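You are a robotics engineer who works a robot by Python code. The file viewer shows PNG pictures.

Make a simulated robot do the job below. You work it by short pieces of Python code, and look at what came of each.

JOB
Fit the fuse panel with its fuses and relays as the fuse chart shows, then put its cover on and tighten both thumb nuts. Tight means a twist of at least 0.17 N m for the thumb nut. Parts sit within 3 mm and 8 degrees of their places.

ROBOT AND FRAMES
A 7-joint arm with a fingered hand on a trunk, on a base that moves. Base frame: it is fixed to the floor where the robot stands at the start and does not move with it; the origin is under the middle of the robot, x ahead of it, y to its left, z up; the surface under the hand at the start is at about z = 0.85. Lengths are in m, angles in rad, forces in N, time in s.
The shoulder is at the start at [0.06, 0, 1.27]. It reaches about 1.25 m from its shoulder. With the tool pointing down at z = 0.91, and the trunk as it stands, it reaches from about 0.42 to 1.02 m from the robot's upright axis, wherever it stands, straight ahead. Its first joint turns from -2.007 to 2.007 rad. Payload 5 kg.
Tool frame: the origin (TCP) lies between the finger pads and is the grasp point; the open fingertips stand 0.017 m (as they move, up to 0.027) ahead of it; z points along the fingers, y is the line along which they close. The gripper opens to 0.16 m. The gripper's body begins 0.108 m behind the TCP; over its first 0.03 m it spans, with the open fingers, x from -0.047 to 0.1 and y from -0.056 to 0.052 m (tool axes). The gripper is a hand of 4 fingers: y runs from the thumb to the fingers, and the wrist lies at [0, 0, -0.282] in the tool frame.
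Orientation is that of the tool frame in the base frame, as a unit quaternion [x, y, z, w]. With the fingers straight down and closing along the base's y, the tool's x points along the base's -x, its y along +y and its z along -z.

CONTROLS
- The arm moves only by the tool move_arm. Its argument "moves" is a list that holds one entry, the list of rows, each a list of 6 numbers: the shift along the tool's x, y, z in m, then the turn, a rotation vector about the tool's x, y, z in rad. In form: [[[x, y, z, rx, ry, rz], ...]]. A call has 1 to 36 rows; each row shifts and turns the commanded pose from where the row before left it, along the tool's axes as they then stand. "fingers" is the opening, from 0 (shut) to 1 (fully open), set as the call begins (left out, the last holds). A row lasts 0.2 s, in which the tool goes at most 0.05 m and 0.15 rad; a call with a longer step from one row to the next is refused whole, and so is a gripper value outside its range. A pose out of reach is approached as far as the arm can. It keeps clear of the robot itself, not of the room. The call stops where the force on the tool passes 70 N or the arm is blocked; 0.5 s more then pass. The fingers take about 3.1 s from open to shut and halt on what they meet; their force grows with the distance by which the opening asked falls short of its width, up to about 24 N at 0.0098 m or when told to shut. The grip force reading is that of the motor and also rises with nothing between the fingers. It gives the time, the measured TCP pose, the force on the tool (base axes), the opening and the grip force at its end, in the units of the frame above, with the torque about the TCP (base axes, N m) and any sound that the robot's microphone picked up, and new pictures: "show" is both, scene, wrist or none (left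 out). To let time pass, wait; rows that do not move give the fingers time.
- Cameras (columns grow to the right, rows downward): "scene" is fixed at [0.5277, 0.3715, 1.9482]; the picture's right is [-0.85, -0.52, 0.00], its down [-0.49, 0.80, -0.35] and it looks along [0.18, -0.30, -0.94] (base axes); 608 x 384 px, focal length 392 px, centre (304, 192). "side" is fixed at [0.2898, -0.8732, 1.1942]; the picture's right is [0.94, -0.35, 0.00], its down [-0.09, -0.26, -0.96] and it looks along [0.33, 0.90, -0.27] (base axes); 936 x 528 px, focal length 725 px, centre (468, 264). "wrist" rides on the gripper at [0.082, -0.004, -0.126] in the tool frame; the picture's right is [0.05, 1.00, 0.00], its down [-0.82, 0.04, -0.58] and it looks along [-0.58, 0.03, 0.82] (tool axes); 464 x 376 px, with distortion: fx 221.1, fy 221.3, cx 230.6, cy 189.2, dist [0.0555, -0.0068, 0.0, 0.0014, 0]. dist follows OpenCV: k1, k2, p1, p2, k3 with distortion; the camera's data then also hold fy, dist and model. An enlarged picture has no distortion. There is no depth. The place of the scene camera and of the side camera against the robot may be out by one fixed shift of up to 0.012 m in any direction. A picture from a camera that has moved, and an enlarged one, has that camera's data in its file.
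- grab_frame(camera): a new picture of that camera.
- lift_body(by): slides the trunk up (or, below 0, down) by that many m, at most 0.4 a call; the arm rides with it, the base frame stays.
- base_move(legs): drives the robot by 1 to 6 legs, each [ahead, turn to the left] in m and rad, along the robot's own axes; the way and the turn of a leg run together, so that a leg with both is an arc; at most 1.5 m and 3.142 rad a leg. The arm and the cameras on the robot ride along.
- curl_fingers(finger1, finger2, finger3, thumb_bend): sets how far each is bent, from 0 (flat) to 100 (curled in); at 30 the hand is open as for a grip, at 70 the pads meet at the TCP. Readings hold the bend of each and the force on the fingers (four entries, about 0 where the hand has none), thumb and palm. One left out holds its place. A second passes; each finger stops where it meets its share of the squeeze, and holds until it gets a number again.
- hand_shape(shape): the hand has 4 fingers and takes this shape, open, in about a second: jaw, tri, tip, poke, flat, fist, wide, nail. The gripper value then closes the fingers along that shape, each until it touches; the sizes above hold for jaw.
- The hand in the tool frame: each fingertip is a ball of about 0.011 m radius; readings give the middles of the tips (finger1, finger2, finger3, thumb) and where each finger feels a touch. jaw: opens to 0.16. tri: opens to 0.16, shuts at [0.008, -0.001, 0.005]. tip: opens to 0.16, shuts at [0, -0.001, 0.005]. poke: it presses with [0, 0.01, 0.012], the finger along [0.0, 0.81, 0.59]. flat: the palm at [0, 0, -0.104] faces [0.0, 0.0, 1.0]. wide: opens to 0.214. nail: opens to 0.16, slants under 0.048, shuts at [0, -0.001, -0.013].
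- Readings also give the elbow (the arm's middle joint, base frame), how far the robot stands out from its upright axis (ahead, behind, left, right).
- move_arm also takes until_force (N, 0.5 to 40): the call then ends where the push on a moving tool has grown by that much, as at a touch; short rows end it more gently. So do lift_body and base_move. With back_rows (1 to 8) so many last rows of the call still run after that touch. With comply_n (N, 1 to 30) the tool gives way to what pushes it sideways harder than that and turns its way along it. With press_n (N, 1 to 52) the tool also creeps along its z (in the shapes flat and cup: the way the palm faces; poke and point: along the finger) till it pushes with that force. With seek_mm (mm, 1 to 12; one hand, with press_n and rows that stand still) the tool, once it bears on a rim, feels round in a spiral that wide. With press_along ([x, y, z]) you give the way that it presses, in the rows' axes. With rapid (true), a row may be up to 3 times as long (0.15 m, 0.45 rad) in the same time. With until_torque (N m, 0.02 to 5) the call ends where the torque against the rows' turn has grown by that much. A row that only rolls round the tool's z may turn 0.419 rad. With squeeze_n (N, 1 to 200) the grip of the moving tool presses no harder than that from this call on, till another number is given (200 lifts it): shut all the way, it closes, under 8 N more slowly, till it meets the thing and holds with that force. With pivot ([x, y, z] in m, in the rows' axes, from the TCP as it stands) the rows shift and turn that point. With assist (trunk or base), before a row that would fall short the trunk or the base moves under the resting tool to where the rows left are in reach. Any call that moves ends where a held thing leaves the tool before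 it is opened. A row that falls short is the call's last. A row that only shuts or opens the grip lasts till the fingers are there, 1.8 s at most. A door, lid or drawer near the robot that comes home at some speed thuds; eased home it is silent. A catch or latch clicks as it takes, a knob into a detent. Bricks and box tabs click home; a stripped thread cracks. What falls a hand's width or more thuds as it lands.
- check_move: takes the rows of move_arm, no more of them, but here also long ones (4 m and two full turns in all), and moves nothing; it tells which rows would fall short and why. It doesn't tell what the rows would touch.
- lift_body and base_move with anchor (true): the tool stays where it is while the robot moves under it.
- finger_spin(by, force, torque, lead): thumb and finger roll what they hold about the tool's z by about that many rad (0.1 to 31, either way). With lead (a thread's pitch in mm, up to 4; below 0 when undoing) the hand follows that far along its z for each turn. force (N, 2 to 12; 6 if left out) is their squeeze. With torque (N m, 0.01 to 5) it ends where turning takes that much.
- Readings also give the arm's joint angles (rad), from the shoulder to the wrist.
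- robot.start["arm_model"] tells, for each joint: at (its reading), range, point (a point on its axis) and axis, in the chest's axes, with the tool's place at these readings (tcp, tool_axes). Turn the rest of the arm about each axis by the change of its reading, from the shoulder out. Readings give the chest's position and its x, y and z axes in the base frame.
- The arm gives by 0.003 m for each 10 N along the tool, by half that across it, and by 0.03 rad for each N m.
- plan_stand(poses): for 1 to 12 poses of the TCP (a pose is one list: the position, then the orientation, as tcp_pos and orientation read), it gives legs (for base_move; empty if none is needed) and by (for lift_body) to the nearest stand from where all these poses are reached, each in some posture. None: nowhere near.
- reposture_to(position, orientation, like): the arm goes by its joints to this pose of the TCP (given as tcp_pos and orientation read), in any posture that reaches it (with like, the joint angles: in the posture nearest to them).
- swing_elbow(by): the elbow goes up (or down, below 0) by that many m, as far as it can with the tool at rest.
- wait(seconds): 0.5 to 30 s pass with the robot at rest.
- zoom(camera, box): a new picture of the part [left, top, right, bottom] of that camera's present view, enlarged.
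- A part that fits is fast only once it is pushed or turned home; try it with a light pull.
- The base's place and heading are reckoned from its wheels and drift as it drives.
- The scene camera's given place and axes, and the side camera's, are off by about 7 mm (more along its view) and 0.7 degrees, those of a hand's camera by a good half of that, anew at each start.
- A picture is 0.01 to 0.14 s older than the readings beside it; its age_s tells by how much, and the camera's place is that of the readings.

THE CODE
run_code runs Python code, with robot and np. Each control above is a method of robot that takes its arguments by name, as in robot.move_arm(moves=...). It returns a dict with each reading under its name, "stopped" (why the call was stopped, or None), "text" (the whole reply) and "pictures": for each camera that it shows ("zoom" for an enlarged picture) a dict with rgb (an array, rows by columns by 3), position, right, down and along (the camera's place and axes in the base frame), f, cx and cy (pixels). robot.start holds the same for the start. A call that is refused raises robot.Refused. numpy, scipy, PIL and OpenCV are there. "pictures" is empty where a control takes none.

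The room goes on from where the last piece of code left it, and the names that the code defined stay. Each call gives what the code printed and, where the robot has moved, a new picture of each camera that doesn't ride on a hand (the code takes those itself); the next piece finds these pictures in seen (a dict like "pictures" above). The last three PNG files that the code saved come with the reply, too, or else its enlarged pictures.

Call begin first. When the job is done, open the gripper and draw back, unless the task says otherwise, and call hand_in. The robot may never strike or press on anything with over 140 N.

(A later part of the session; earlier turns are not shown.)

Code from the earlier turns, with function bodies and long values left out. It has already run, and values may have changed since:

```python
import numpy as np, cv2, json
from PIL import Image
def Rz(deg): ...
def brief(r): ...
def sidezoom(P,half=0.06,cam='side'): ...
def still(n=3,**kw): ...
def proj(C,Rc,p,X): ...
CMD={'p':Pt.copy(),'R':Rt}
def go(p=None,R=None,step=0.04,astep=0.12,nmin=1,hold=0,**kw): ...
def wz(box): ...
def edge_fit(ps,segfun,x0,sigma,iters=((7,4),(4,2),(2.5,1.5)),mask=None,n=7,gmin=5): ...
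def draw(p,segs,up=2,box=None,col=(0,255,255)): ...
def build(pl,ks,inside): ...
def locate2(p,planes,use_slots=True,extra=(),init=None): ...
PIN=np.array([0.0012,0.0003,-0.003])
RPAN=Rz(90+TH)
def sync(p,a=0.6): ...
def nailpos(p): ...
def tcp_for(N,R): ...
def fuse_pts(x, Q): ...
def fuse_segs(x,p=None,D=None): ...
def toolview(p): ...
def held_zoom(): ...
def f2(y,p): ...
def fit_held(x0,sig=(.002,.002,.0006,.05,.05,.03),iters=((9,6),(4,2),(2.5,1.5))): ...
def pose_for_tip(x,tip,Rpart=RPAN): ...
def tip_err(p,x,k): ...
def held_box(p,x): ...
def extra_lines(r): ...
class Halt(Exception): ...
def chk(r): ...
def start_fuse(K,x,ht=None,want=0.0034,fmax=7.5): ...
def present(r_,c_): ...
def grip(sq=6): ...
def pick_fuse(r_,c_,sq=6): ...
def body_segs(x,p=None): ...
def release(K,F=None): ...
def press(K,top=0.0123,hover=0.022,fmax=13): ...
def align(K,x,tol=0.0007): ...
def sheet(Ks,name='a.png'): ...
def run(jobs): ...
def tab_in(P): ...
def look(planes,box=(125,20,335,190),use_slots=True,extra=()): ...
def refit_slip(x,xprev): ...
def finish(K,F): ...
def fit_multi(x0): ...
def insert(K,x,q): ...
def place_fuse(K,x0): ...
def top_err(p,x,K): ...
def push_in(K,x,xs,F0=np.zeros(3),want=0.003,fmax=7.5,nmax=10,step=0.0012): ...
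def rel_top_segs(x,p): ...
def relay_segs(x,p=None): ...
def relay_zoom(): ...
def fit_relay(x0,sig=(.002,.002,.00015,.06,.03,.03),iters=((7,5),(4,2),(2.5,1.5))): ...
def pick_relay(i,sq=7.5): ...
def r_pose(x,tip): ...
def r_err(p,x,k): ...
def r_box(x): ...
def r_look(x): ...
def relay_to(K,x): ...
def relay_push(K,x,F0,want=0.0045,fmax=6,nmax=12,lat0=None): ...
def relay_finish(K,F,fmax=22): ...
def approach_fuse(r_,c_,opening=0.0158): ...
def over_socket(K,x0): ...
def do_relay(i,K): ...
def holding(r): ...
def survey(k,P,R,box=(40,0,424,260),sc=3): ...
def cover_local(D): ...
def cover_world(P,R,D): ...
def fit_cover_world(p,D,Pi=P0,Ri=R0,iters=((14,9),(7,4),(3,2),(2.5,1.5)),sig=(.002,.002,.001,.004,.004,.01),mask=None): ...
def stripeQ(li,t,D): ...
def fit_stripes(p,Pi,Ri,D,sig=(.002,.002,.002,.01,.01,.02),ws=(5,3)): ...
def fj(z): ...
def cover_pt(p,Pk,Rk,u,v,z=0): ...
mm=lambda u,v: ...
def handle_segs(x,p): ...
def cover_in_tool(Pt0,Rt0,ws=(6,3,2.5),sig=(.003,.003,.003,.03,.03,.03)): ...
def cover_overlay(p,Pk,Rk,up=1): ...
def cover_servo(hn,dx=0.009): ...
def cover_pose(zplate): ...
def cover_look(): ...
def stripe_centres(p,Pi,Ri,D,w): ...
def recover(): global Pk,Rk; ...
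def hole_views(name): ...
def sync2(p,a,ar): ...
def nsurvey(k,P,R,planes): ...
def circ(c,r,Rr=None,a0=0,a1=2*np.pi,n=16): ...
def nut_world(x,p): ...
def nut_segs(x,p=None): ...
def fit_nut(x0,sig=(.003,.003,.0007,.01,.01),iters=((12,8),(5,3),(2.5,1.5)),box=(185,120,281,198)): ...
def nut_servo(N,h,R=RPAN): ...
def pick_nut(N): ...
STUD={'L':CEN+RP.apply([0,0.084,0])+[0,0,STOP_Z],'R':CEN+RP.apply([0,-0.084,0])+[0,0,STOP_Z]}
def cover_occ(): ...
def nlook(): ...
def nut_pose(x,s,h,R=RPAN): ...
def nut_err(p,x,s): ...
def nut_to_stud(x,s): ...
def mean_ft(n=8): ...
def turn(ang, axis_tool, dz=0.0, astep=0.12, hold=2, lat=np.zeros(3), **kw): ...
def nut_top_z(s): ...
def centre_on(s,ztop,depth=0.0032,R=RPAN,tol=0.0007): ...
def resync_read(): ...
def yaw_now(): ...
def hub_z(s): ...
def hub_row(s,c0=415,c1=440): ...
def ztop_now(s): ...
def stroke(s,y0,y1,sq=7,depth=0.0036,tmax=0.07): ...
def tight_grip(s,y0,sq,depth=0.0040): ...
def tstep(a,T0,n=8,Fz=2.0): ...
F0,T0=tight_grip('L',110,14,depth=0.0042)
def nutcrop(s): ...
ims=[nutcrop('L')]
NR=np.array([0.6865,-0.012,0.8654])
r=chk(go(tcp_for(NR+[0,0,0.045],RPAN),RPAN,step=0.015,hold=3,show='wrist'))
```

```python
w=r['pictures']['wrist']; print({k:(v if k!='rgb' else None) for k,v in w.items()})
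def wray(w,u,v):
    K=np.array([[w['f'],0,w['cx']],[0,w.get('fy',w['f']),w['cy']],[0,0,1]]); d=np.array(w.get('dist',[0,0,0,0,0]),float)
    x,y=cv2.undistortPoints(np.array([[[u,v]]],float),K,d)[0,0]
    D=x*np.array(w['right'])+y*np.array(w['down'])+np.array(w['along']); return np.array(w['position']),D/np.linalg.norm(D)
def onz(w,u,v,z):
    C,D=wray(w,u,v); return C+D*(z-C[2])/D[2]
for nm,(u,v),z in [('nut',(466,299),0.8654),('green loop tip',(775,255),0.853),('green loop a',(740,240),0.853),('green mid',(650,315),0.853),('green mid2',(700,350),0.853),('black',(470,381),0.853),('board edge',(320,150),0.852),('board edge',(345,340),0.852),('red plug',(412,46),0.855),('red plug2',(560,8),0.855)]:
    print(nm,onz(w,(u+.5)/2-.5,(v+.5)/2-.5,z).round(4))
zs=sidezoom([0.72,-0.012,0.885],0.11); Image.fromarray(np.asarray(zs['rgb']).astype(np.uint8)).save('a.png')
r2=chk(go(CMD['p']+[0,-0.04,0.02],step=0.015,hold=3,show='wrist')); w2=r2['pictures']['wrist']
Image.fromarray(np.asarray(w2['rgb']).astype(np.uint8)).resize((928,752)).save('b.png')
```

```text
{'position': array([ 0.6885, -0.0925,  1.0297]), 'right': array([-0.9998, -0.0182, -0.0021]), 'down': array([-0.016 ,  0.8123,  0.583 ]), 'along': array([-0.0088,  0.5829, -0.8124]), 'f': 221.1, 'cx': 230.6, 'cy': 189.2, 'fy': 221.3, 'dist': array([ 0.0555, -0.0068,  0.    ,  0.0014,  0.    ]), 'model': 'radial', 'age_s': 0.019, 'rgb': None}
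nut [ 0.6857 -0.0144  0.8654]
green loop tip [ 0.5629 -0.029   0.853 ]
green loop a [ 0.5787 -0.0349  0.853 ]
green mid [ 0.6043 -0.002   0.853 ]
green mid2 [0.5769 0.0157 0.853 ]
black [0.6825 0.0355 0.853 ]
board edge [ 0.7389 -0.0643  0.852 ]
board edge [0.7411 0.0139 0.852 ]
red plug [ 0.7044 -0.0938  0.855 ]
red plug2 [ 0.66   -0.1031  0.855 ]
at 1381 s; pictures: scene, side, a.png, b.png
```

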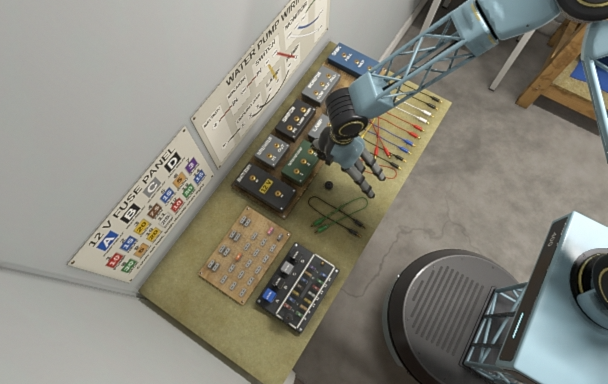

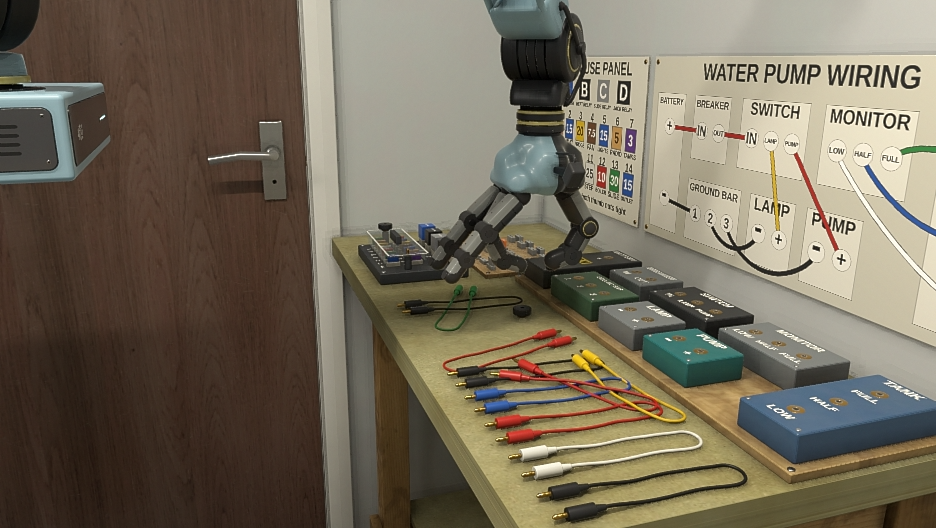

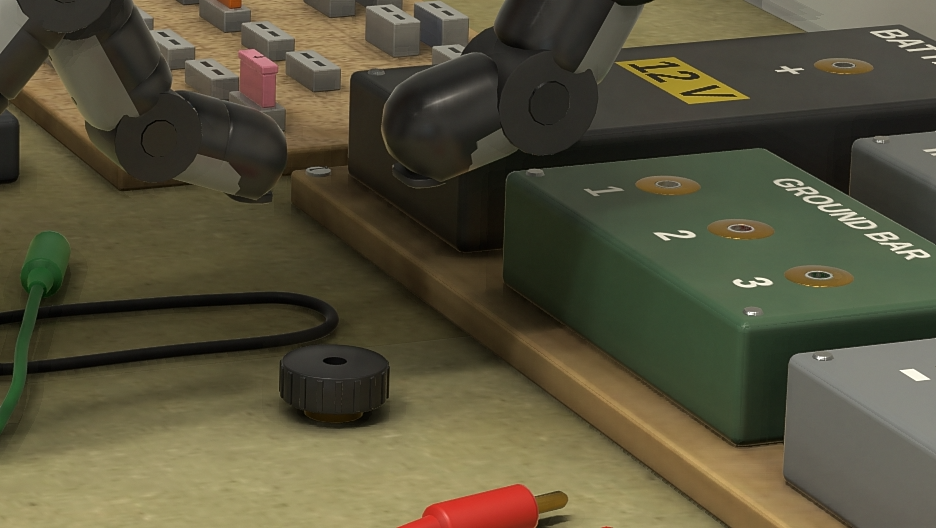

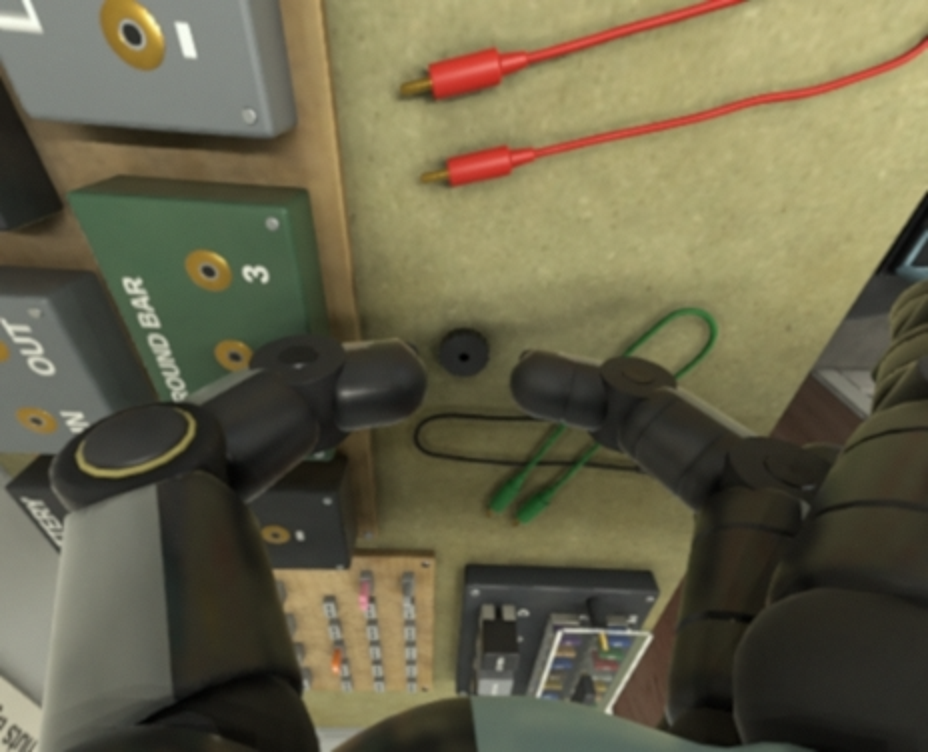

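```python
for nm,(u,v),z in [('nut',(464,356),0.8654),('gplug1 end',(495,513),0.856),('gplug1 beg',(525,468),0.856),('gplug2 end',(520,520),0.856),('gplug2 beg',(565,480),0.856),('black1',(470,416),0.854),('black2',(480,462),0.854),('black3',(635,466),0.854),('blackloop',(417,435),0.854),('board corner',(378,535),0.852),('panel corner',(465,590),0.852),('red',(422,178),0.855),('red',(530,155),0.855)]:
    print(nm,onz(w2,(u+.5)/2-.5,(v+.5)/2-.5,z).round(4))
def tri(a,b):
    A=np.zeros((3,3)); B=np.zeros(3)
    for C,D in (a,b):
        M=np.eye(3)-np.outer(D,D); A+=M; B+=M@C
    return np.linalg.solve(A,B)
h=lambda u:(u+.5)/2-.5
print('screw',tri(wray(w,h(202),h(79)),wray(w2,h(272),h(223))))
print('nut',tri(wray(w,h(466),h(299)),wray(w2,h(464),h(356))))
chk(go(CMD['p']+[0,0.02,0.03]))
for op in (0.025,0.018,0.012,0.008,0.025):
    r=still(4,fingers=op/0.16); print(op,r['gripper_width'],r['gripper_force'],r['fingertips'],r['bend'])
```

```text
nut [ 0.6856 -0.0159  0.8654]
gplug1 end [0.6614 0.1186 0.856 ]
gplug1 beg [0.645  0.0737 0.856 ]
gplug2 end [0.6434 0.1257 0.856 ]
gplug2 beg [0.6182 0.0841 0.856 ]
black1 [0.6811 0.033  0.854 ]
black2 [0.6736 0.071  0.854 ]
black3 [0.5756 0.072  0.854 ]
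blackloop [0.7127 0.0486 0.854 ]
board corner [0.7456 0.1505 0.852 ]
panel corner [0.6799 0.2234 0.852 ]
red [ 0.7046 -0.0954  0.855 ]
red [ 0.6613 -0.1044  0.855 ]
screw [ 0.7576 -0.085   0.8851]
nut [ 0.6855 -0.0098  0.8558]
0.025 0.0244 0.2 [[0.0295, 0.1239, -0.0147], [0.0002, 0.023, -0.0111], [-0.0297, 0.1242, -0.0154], [0.0005, -0.0248, -0.0135]] [2.0, 69.0, 2.0, 54.0]
0.018 0.0182 0.1 [[0.0304, 0.1232, -0.0126], [0.0001, 0.0195, -0.0115], [-0.0302, 0.1251, -0.0148], [-0.0005, -0.0213, -0.0137]] [3.0, 71.0, 1.0, 56.0]
0.012 0.0114 0.0 [[0.0292, 0.1254, -0.0155], [-0.0001, 0.0158, -0.012], [-0.0302, 0.1251, -0.0148], [-0.0001, -0.019, -0.0138]] [1.0, 72.0, 1.0, 58.0]
0.008 0.0081 0.0 [[0.0292, 0.1254, -0.0155], [0.0, 0.0139, -0.0123], [-0.03, 0.1227, -0.0139], [0.0003, -0.0169, -0.0139]] [1.0, 73.0, 2.0, 59.0]
0.025 0.0232 0.1 [[0.0292, 0.1254, -0.0155], [0.0008, 0.0229, -0.0118], [-0.0301, 0.1252, -0.015], [-0.0009, -0.0251, -0.0134]] [1.0, 69.0, 1.0, 54.0]
at 1388 s; pictures: scene, side
```

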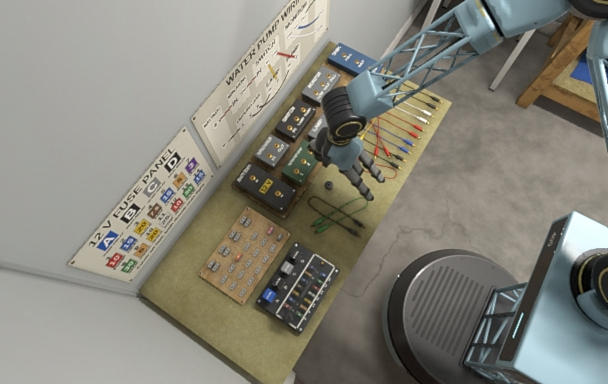

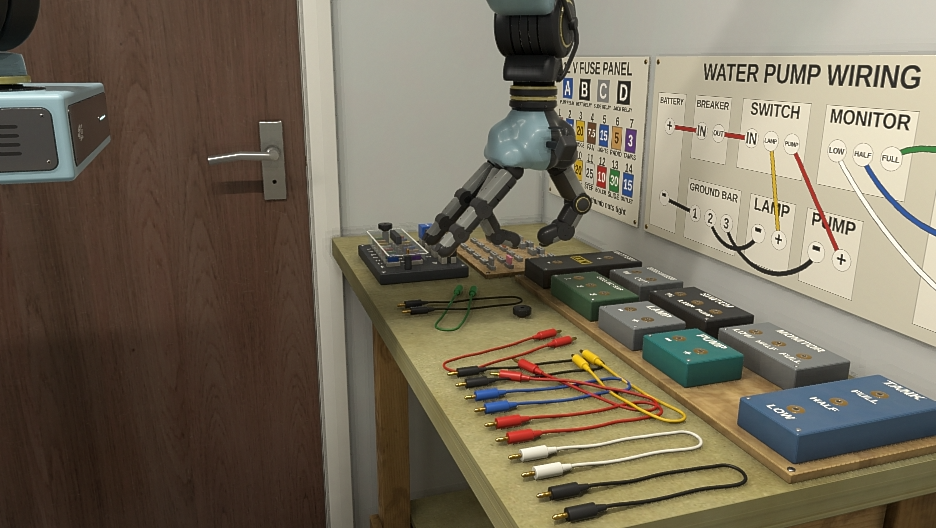

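```python
RN=Rz(-8); NR=np.array([0.6860,-0.0135,0.8654])
r=chk(go(tcp_for(NR+[0,0,0.08],RN),RN,step=0.02,astep=0.14))
r=chk(go(tcp_for(NR+[0,0,0.03],RN),RN,step=0.015,hold=3,show='wrist')); brief(r)
print('nut',onz(r['pictures']['wrist'],233,160,0.8654))
x,err,q=nut_servo(NR,0.015,RN)
Image.fromarray(draw(q,nut_segs(x),up=2)).save('a.png')
Image.fromarray(np.asarray(robot.grab_frame(camera='wrist')['pictures']['wrist']['rgb']).astype(np.uint8)).resize((928,752)).save('b.png')
```

```text
t 1392.6 pos [0.6869, -0.0163, 0.887] q [0.069, 0.998, 0.004, 0.001] F [0.4, -0.3, 0.8] T [0.02, -0.01, -0.02] w 0.0233 gf 0.2 ff [0.0, 0.0, 0.1, 0.0, 0.0, 0.1] stop None
nut [ 0.6835 -0.0128  0.8654]
Traceback (most recent call last):
  File "code75", line 7, in fit_nut
    q=toolview(wz(box)); x,n,e=edge_fit([q],nut_segs,np.array(x0[:5],float),sig,iters=iters,n=4,gmin=3); return x,n,e,q
                               ~~~~~~~~^^^^^^^^^^^^^^^^^^^^^^^^^^^^^^^^^^^^^^^^^^^^^^^^^^^^^^^^^^^^^^^^
  File "code19", line 29, in edge_fit
    obs=[edge_obs(p,segfun(x,p),n=n,w=w,sig=sg,mask=mask,gmin=gmin) for p in ps]
                    ~~~~~~^^^^^
  File "code75", line 5, in nut_segs
    return circ(c,0.00276,Rr,n=10)+circ(c,NR,Rr,np.pi-0.75,np.pi+0.75,6)+circ(c+Rr.apply([0,0,0.0089]),NR,Rr,-1.15,1.15,10)
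                                   ~~~~^^^^^^^^^^^^^^^^^^^^^^^^^^^^^^^^^
  File "code74", line 3, in circ
    a=np.linspace(a0,a1,n+1); Q=np.c_[r*np.cos(a),r*np.sin(a),0*a]*(1+ (1/np.cos((a1-a0)/n/2)-1)*0.66)
                                      ~^~~~~~~~~~
ValueError: operands could not be broadcast together with shapes (3,) (7,)
at 1394 s; pictures: scene, side, 2935_zoom.png
```

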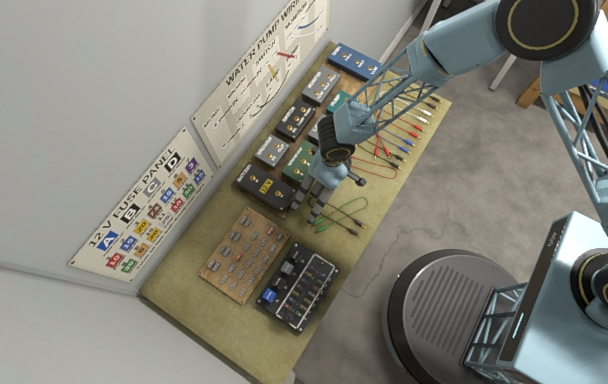

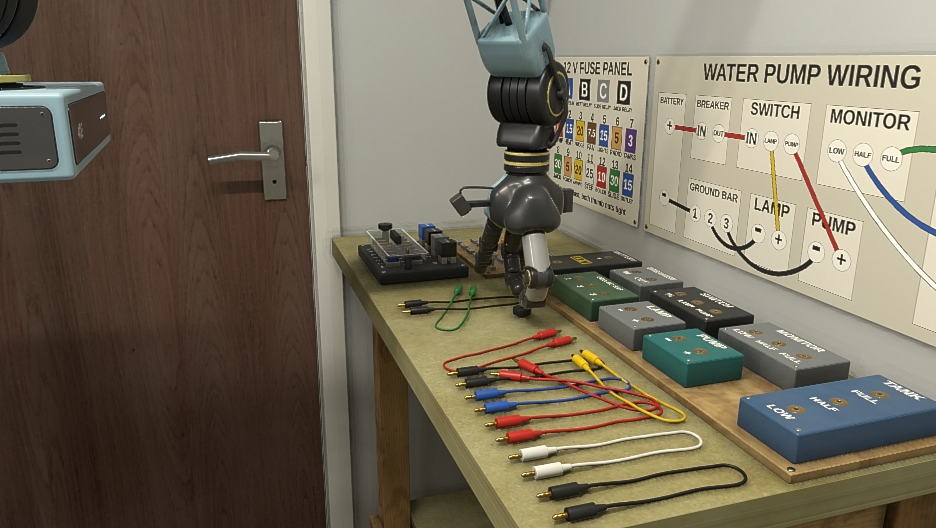

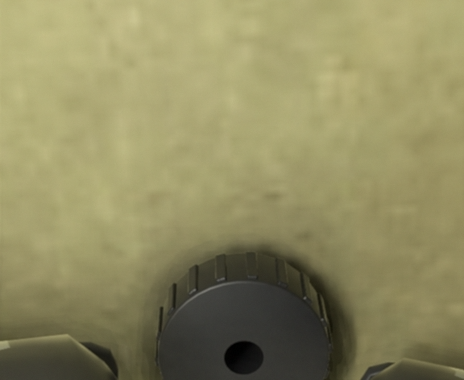

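```python
import linecache,re,dis,types
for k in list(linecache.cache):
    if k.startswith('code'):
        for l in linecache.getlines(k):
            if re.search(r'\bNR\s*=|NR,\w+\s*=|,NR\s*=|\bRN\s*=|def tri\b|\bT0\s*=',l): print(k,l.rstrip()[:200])
def gl(c):
    s={i.argval for i in dis.get_instructions(c) if i.opname=='LOAD_GLOBAL'}
    for k in c.co_consts:
        if isinstance(k,types.CodeType): s|=gl(k)
    return s
mine={'NR','RN','h','w','w2','tri','F0','T0','z0','z1','ims','zs','r2','nm','u','v','z','op','onz','wray','n','t','k'}
for n_,f_ in list(globals().items()):
    if isinstance(f_,types.FunctionType) and f_.__code__.co_filename.startswith('code'):
        s_=gl(f_.__code__)&mine
        if s_: print(n_,s_)
```

```text
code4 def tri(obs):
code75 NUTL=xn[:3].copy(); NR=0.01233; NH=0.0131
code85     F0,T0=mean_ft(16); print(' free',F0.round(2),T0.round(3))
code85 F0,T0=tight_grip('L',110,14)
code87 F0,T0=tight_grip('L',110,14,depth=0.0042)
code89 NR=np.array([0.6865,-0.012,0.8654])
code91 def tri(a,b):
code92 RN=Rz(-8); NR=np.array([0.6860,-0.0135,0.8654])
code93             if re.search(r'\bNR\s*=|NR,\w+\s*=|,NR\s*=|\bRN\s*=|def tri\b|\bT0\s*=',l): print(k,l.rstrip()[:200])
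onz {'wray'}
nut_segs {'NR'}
at 1394 s; pictures: none, as the robot has not moved
```

```python
NUTR=NR.copy(); NR=0.01233
r=still(2,fingers=0.026/0.16)
x,err,q=nut_servo(NUTR,0.012,RN)
Image.fromarray(draw(q,nut_segs(x,q),up=2)).save('a.png')
CMD['p']+=0.6*err
x,err,q=nut_servo(NUTR,0.003,RN)
Image.fromarray(draw(q,nut_segs(x,q),up=2)).save('b.png')
Image.fromarray(np.asarray(sidezoom([0.70,0.03,0.875],0.09)['rgb']).astype(np.uint8)).save('c.png')
```

```text
nut 31 0.61 [ 1.7  -0.73  7.05 -2.25 -3.37] err [ 0.64  0.95 -1.95] [0.1, -0.07, 0.19] [0.1, 0.0, 0.1, 0.1, 0.0, 0.0] 0.0233
 nut 58 0.36 [  3.17   1.25  -5.2  -12.72 -12.94] err [ 1.81 -1.21 -5.2 ] [0.25, 0.18, 0.09] [0.0, 0.0, 0.0, 0.0, 0.0, 0.0] 0.0233
at 1396 s; pictures: scene, side, a.png, b.png, c.png
```

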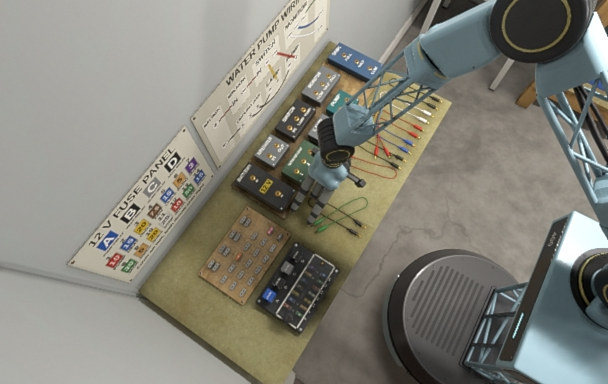

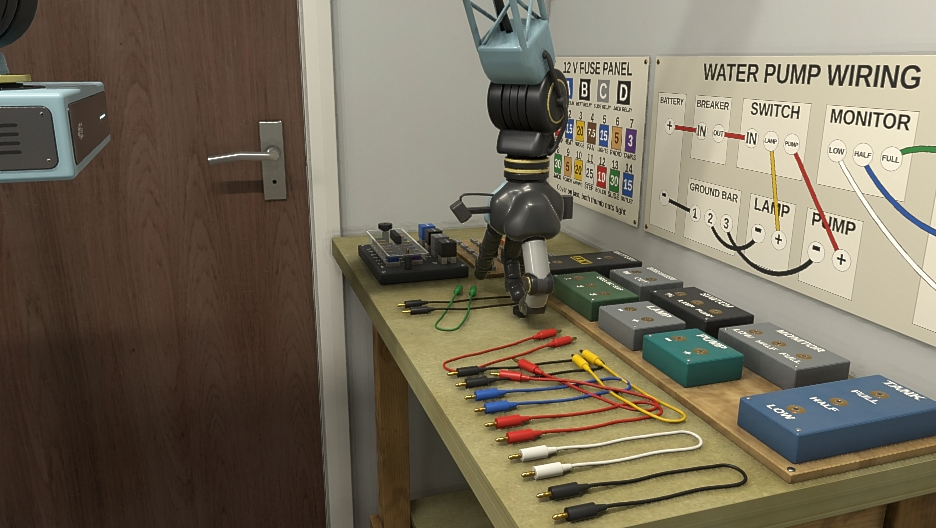

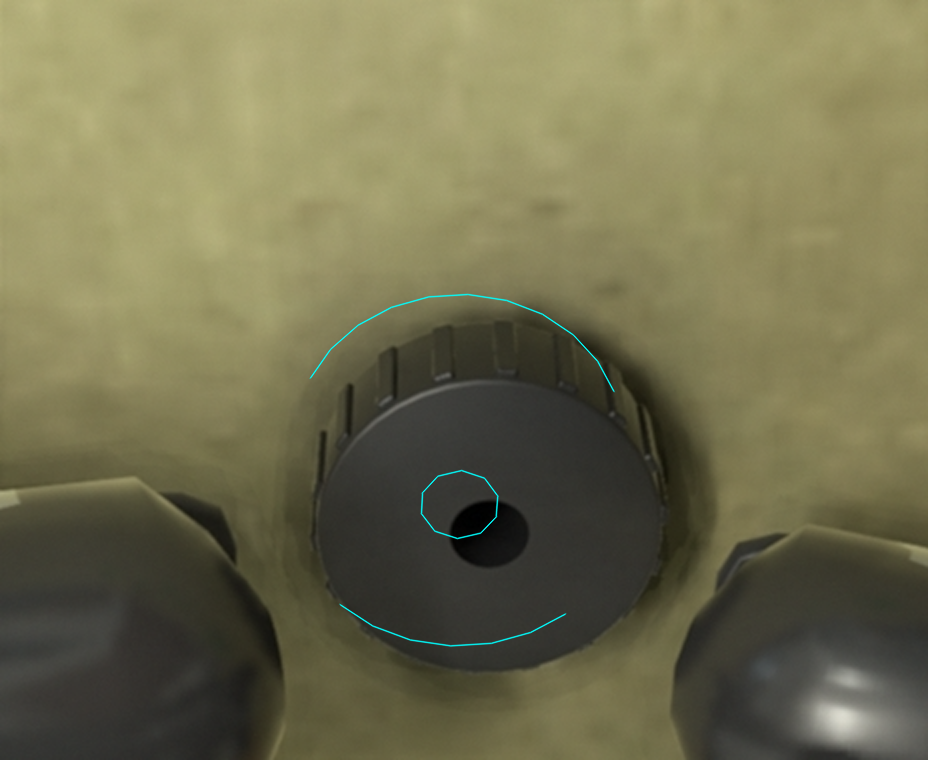

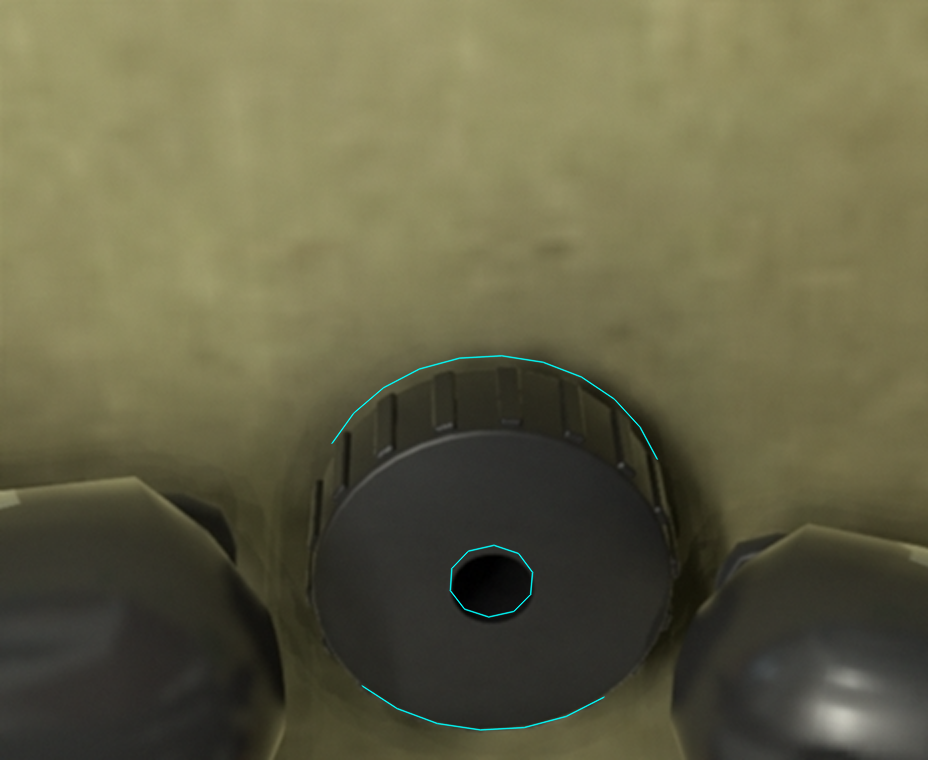

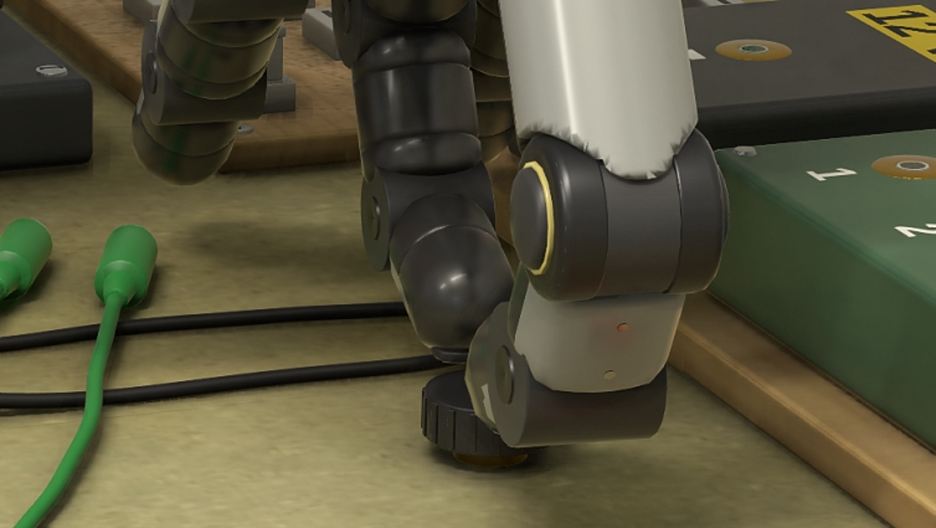

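```python
def hole_init(q,z):
    g=cv2.GaussianBlur(q['rgb'].astype(np.float32).mean(2),(0,0),6); 
    sub=g[150:360,150:320]; iy,ix=np.unravel_index(np.argmin(sub),sub.shape); iy+=150; ix+=150
    g=cv2.GaussianBlur(q['rgb'].astype(np.float32).mean(2),(0,0),1)
    Y,X=np.mgrid[:g.shape[0],:g.shape[1]]; m=((X-ix)**2+(Y-iy)**2<32**2); ring=np.median(g[((X-ix)**2+(Y-iy)**2<45**2)&~m])
    m&=g<ring*0.72; u,v=X[m].mean(),Y[m].mean()
    from scipy.optimize import least_squares
    s=least_squares(lambda a: proj(q['C'],q['R'],q,np.array([[a[0]/1000,a[1]/1000,z]]))[0]-[u,v],[0,0])
    return np.r_[s.x/1000,z,0,0]
def fit_nut2(z,box=(185,120,281,198),sz=0.0012):
    q=toolview(wz(box)); x0=hole_init(q,z)
    x,n,e=edge_fit([q],nut_segs,x0,(.002,.002,sz,.005,.005),iters=((4,3),(3,2),(2.5,1.5)),n=4,gmin=3); return x,n,e,q,x0
for z in (-0.002,0.0,0.002):
    x,n,e,q,x0=fit_nut2(z); print((x0*1000).round(2),(x*1000).round(2),n,e)
Image.fromarray(draw(q,nut_segs(x,q),up=2)).save('a.png')
```

```text
[ 0.53  1.54 -2.    0.    0.  ] [ 0.67  1.58 -2.16  0.76  5.92] 76 0.3239372088116007
[-0.78  1.66  0.    0.    0.  ] [ 0.68  1.57 -2.18  1.01  5.65] 76 0.3400749103229028
[-2.09  1.78  2.    0.    0.  ] [ 0.66  1.58 -2.14  0.92  5.58] 76 0.3095739441246793
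at 1396 s; pictures: a.png
```

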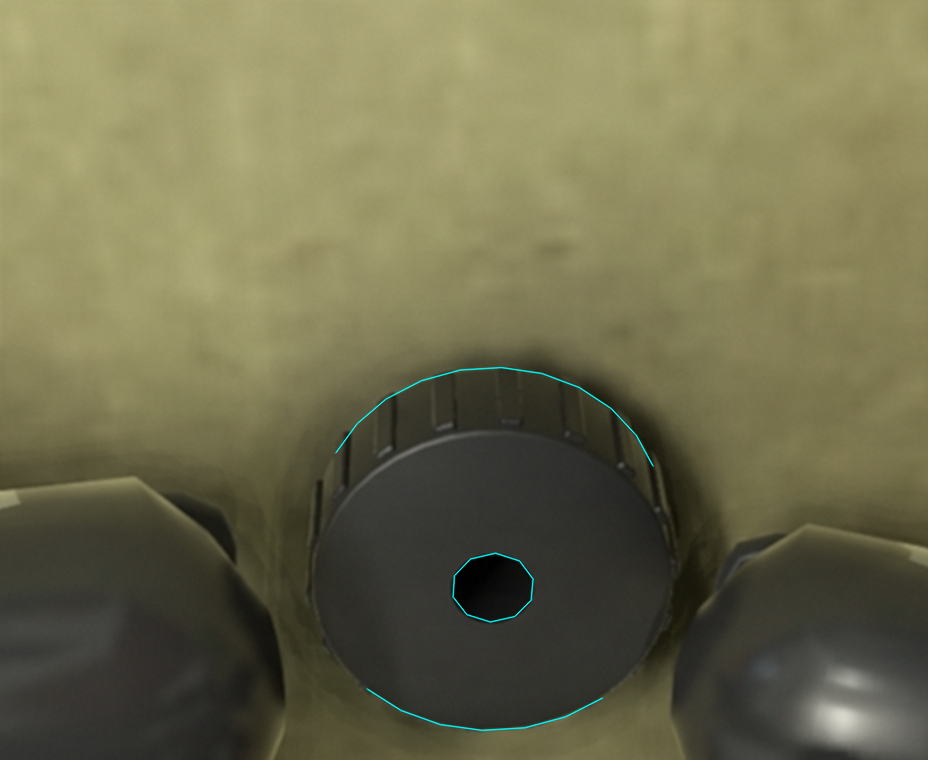

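```python
err=NUTR-CMD['R'].apply(x[:3])-CMD['p']; print(err); CMD['p']+=0.9*err
for att in range(5):
    chk(go(tcp_for(NUTR+[0,0,0.001],RN),RN,step=0.004))
    r=chk(go(tcp_for(NUTR+[0,0,-0.003],RN),RN,step=0.002,hold=3))
    x,n,e,q,x0=fit_nut2(-0.006); ee=x[:3]-(PIN-[0,0,0.003]); print((x*1000).round(2),n,round(e,2),(ee*1000).round(2),r['mean force'],r['finger forces'])
    if np.abs(ee).max()<0.0008: break
    CMD['p']+=0.6*(NUTR-CMD['R'].apply(x[:3])-CMD['p'])
Image.fromarray(draw(q,nut_segs(x,q),up=2)).save('a.png')
Image.fromarray(np.asarray(sidezoom([0.70,0.03,0.875],0.09)['rgb']).astype(np.uint8)).save('c.png')
```

```text
[-0.0007 -0.0012 -0.0021]
[ 0.35  0.55 -6.17 -1.16  4.06] 60 0.44 [-0.85  0.25 -0.17] [0.18, 0.02, -0.31] [0.0, 0.1, 0.0, 0.0, 0.0, 0.0]
[ 0.45  0.65 -5.41  0.89  5.4 ] 66 0.44 [-0.75  0.35  0.59] [-0.18, -0.05, 0.05] [0.1, 0.0, 0.0, 0.0, 0.1, 0.0]
at 1400 s; pictures: scene, side, a.png, c.png
```

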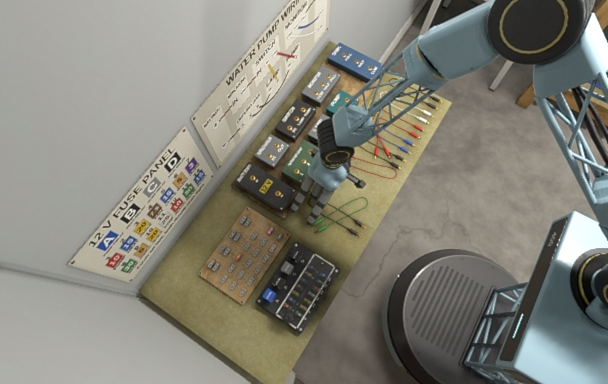

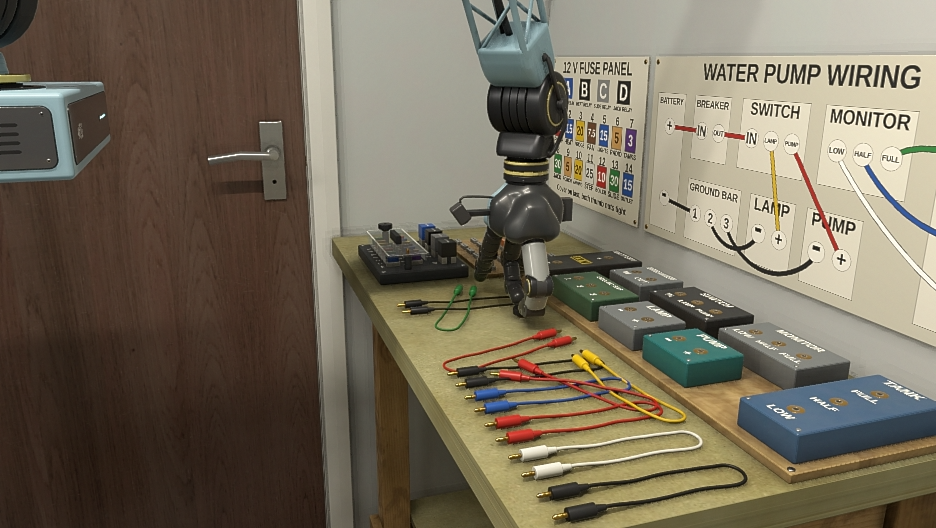

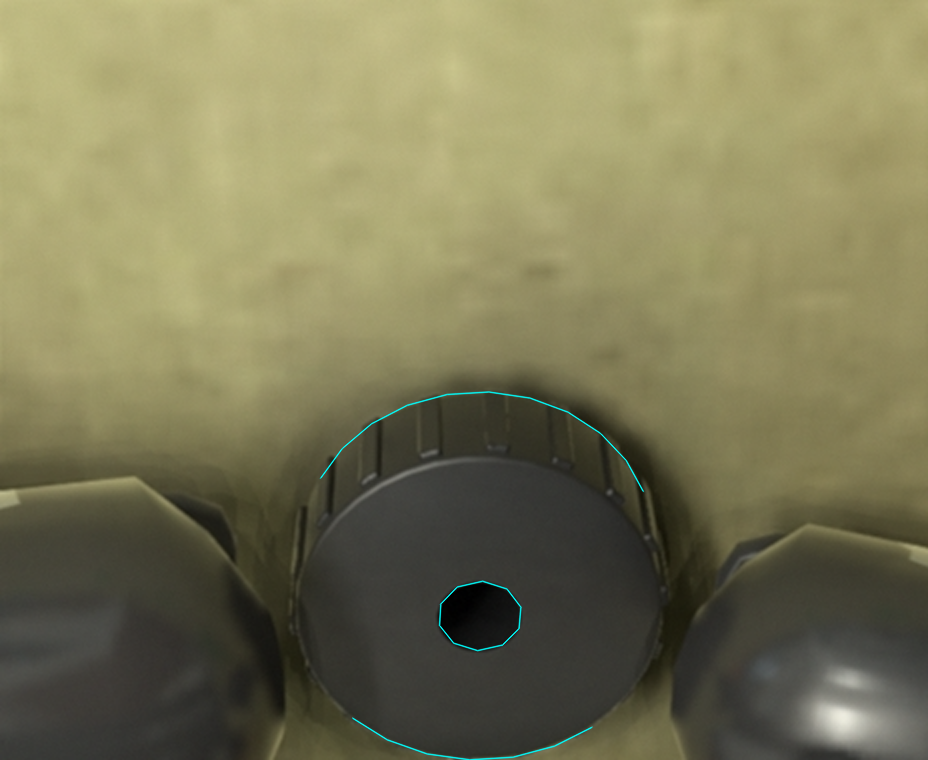

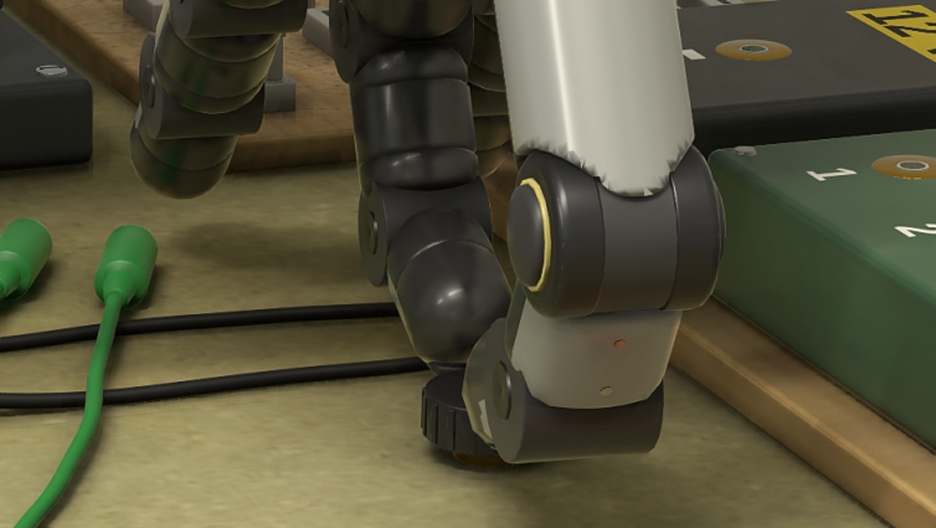

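```python
r=chk(go(CMD['p']+CMD['R'].apply([-0.0005,0,0.0007]),hold=3))
x,n,e,q,x0=fit_nut2(-0.006,box=(185,125,281,203)); print((x*1000).round(2),n,round(e,2),r['mean force'],r['finger forces'])
ee=x[:3]-(PIN-[0,0,0.003])
if np.abs(ee).max()>0.001: raise Halt('off')
r=grip(7.5)
if not holding(r): raise Halt('weak')
x1,n,e,q=fit_nut(x,sig=(.002,.002,.0002,.01,.01),box=(185,125,281,203)); print(' gripped',(x1*1000).round(2),n,e)
r=chk(go(CMD['p']+[0,0,0.003],step=0.0015,hold=4))
x2,n,e,q=fit_nut(x1,sig=(.001,.001,.0003,.06,.06),iters=((5,3),(2.5,1.5)),box=(185,125,281,203)); print(' lifted',(x2*1000).round(2),n,e,r['finger forces'],r['mean force'])
Image.fromarray(draw(q,nut_segs(x2,q),up=2)).save('a.png')
Image.fromarray(np.asarray(sidezoom([0.70,0.03,0.875],0.09)['rgb']).astype(np.uint8)).save('c.png')
```

```text
[ 1.34 -0.07 -5.52 -0.51  5.76] 76 0.32 [0.28, -0.12, 0.02] [0.0, 0.0, 0.0, 0.0, 0.1, 0.0]
 grip [(1401.9, 7.4, [12.0, 71.0, 12.0, 56.0], 0.017)] -> [0.1, 5.4, 0.0, 0.0, 5.3, 0.0] [10.0, 71.0, 7.0, 56.0] [-0.0014, 0.0191, -0.0119] [0.0006, -0.0208, -0.0135]
 gripped [  1.32   0.09  -5.63 -21.77  12.56] 76 0.3036968768739573
 lifted [  1.37   0.07  -5.71 -24.36  14.96] 77 0.35217374102470195 [0.0, 5.4, 0.0, 0.1, 5.5, 0.1] [-0.43, -0.09, -0.03]
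at 1404 s; pictures: scene, side, a.png, c.png
```

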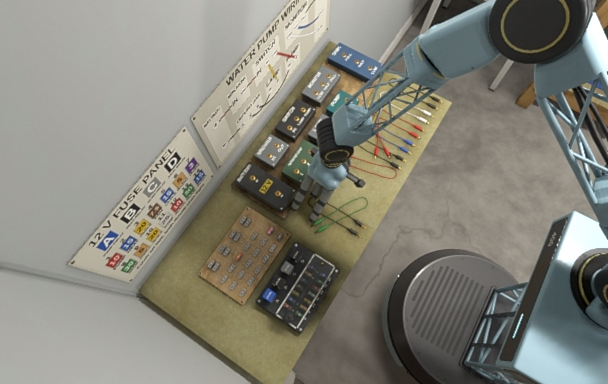

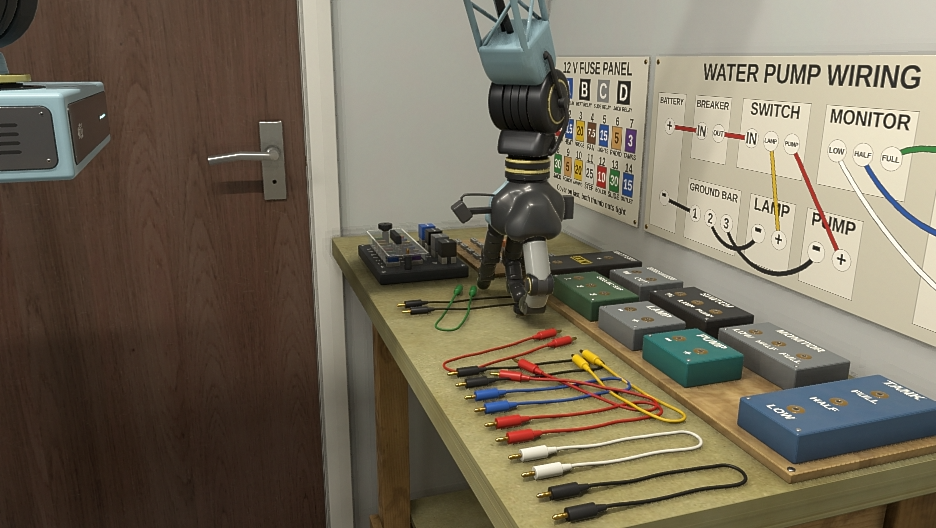

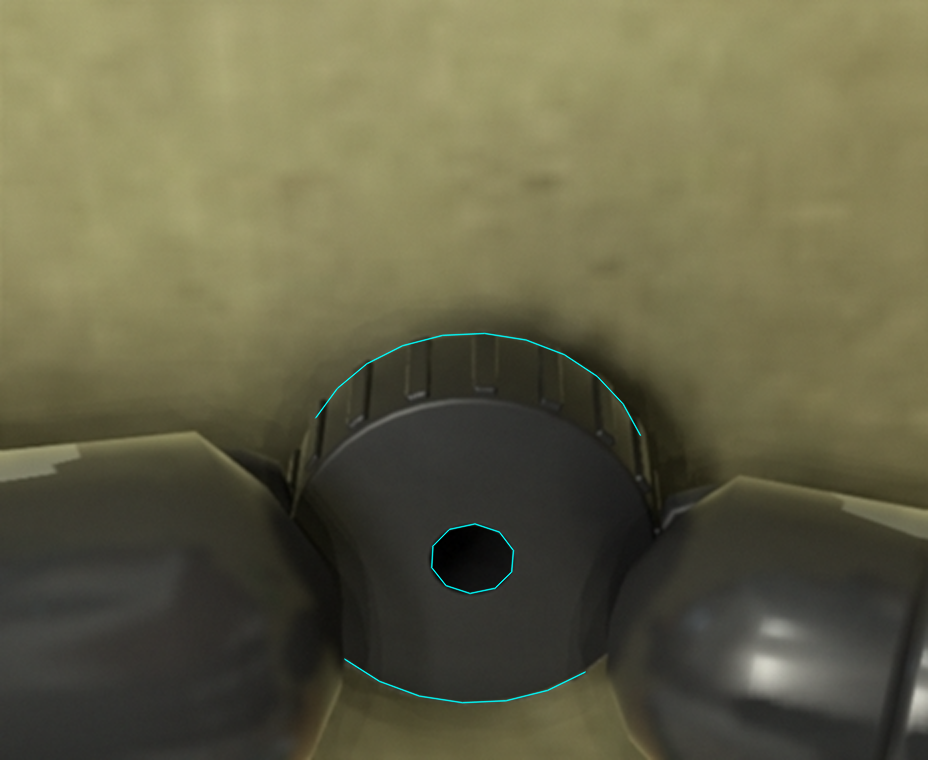

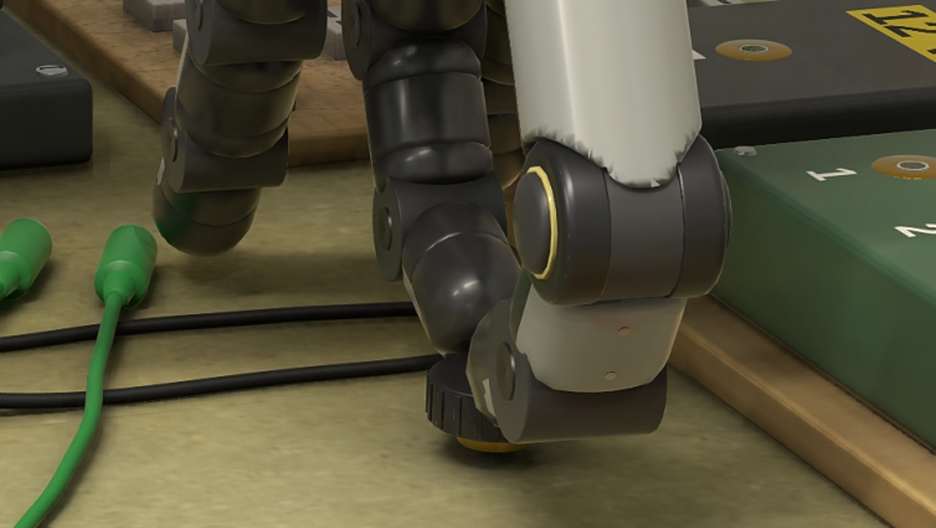

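```python
r=chk(go(CMD['p']+[0,0,0.02],step=0.005)); r=chk(go(np.r_[CMD['p'][:2],0.965],step=0.012,hold=1)); print(r['finger forces'],r['bend'],r['fingertips'])
P,_=nut_pose(x2,'R',0.05)
r=chk(go(np.r_[P[:2],0.965],RPAN,step=0.015,astep=0.08,hold=3)); print(r['finger forces'],r['bend'],r['fingertips'],holding(r))
x3,n,e,q=fit_nut(x2,sig=(.001,.001,.0003,.03,.03),iters=((5,3),(2.5,1.5)),box=(185,125,281,203)); print((x3*1000).round(2),n,e)
Image.fromarray(draw(q,nut_segs(x3,q),up=2)).save('a.png')
Image.fromarray(np.asarray(sidezoom([0.585,0.2,0.93],0.08)['rgb']).astype(np.uint8)).save('c.png')
```

```text
[0.0, 5.5, 0.1, 0.0, 5.5, 0.1] [11.0, 71.0, 6.0, 56.0] [[0.03, 0.1115, -0.003], [-0.0014, 0.0191, -0.0119], [-0.0299, 0.121, -0.0108], [0.0006, -0.0208, -0.0135]]
[0.0, 5.3, 0.0, 0.0, 5.4, 0.0] [11.0, 71.0, 6.0, 56.0] [[0.03, 0.1115, -0.003], [-0.0014, 0.0191, -0.0119], [-0.0299, 0.121, -0.0108], [0.0006, -0.0208, -0.0135]] True
[  1.33  -0.01  -6.01 -24.51  53.97] 78 0.367539303684824
at 1413 s; pictures: scene, side, a.png, c.png
```

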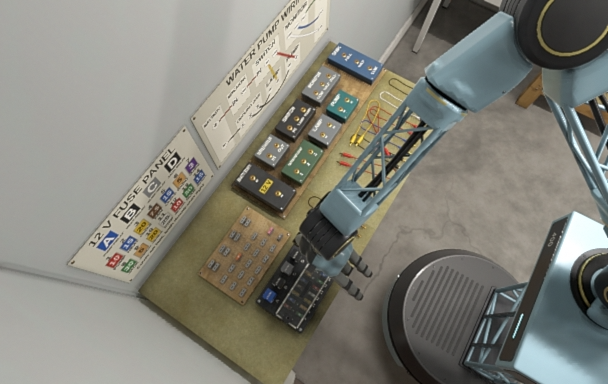

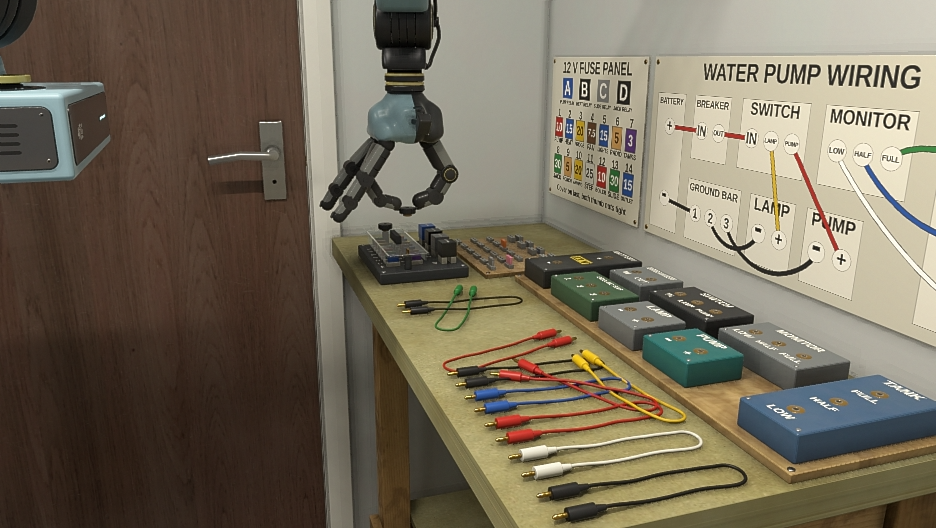

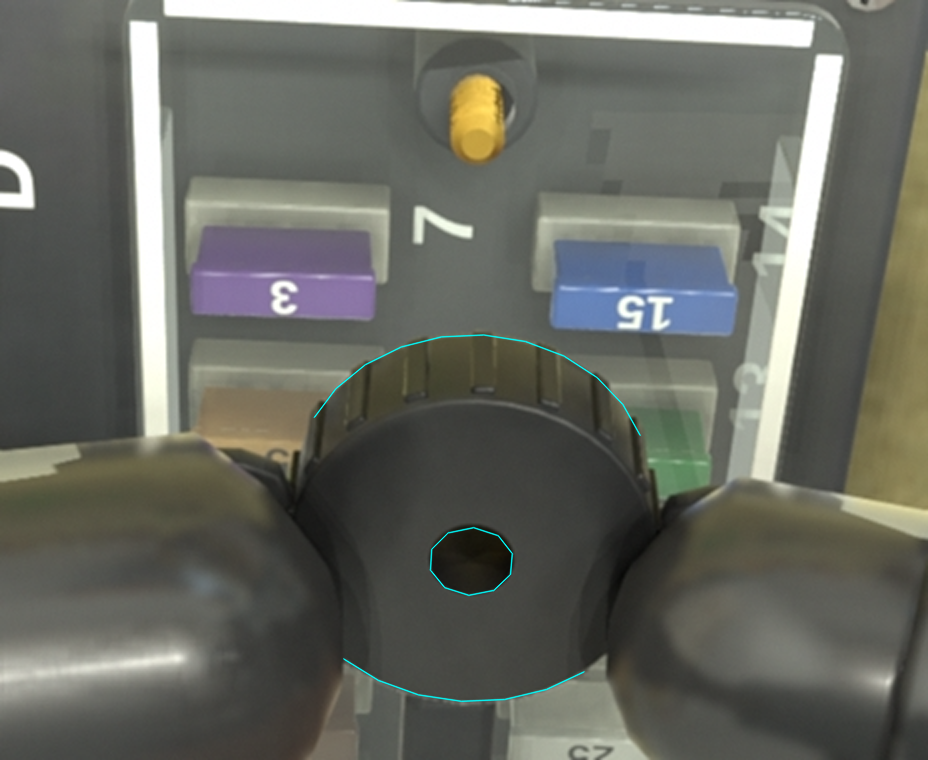

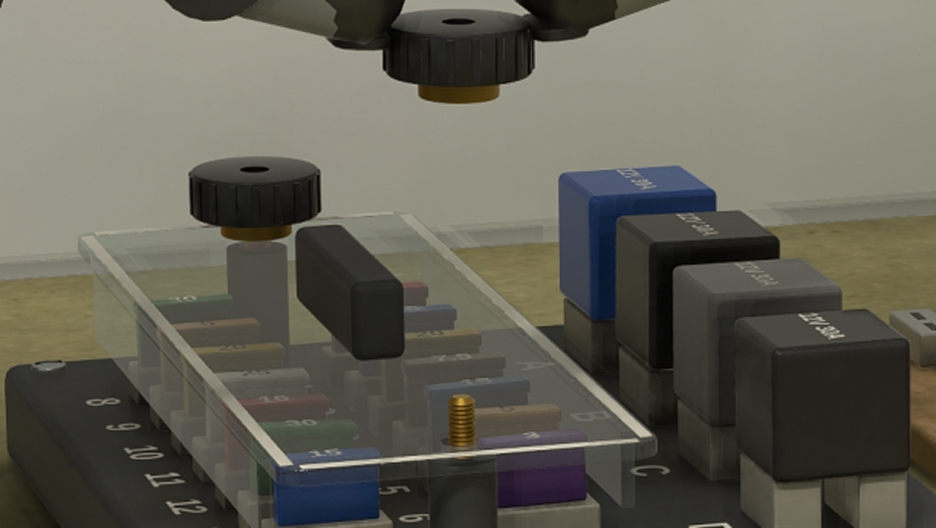

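```python
xr=np.array([0.00135,0.0,-0.0058,0,0])
F0,e=nut_to_stud(xr,'R')
Image.fromarray(np.asarray(sidezoom(STUD['R']+[0,0,0.004],0.04)['rgb']).astype(np.uint8)).save('c.png')
```

```text
over (164, 0, 0.061) [ 0.42 -0.1  23.94] [ 2.1 -5.8  1.1]
 align (140, 0, 0.062) [0.81 0.51 5.02] [ 1.9 -6.2  0.9]
 align (135, 0, 0.062) [ 0.17 -0.02  1.86] [ 1.8 -6.4  1.1]
 down [-0.2  -0.95  1.03] [ 0.   0.1 -0.2] [0.0, 5.4, 0.1, 0.0, 5.4, 0.0] []
 down [ 0.54 -0.24 -0.08] [0.  0.4 0.3] [0.0, 5.4, 0.1, 0.0, 5.3, 0.1] []
 down [ 0.07  0.69 -0.24] [0.2 0.5 0.1] [0.0, 5.3, 0.1, 0.0, 5.5, 0.1] []
 down [ 0.67 -0.11 -2.07] [0.1 0.2 0.1] [0.0, 5.6, 0.0, 0.0, 5.3, 0.1] []
 down [ 0.32 -0.16 -3.42] [-1.7  0.1 -0.5] [0.1, 5.8, 0.0, 0.1, 3.9, 0.0] []
 down [ 0.33 -0.16 -3.57] [-1.  -0.2  2.6] [0.0, 6.4, 0.0, 0.0, 5.1, 0.0] []
at 1422 s; pictures: scene, side, a.png, c.png
```

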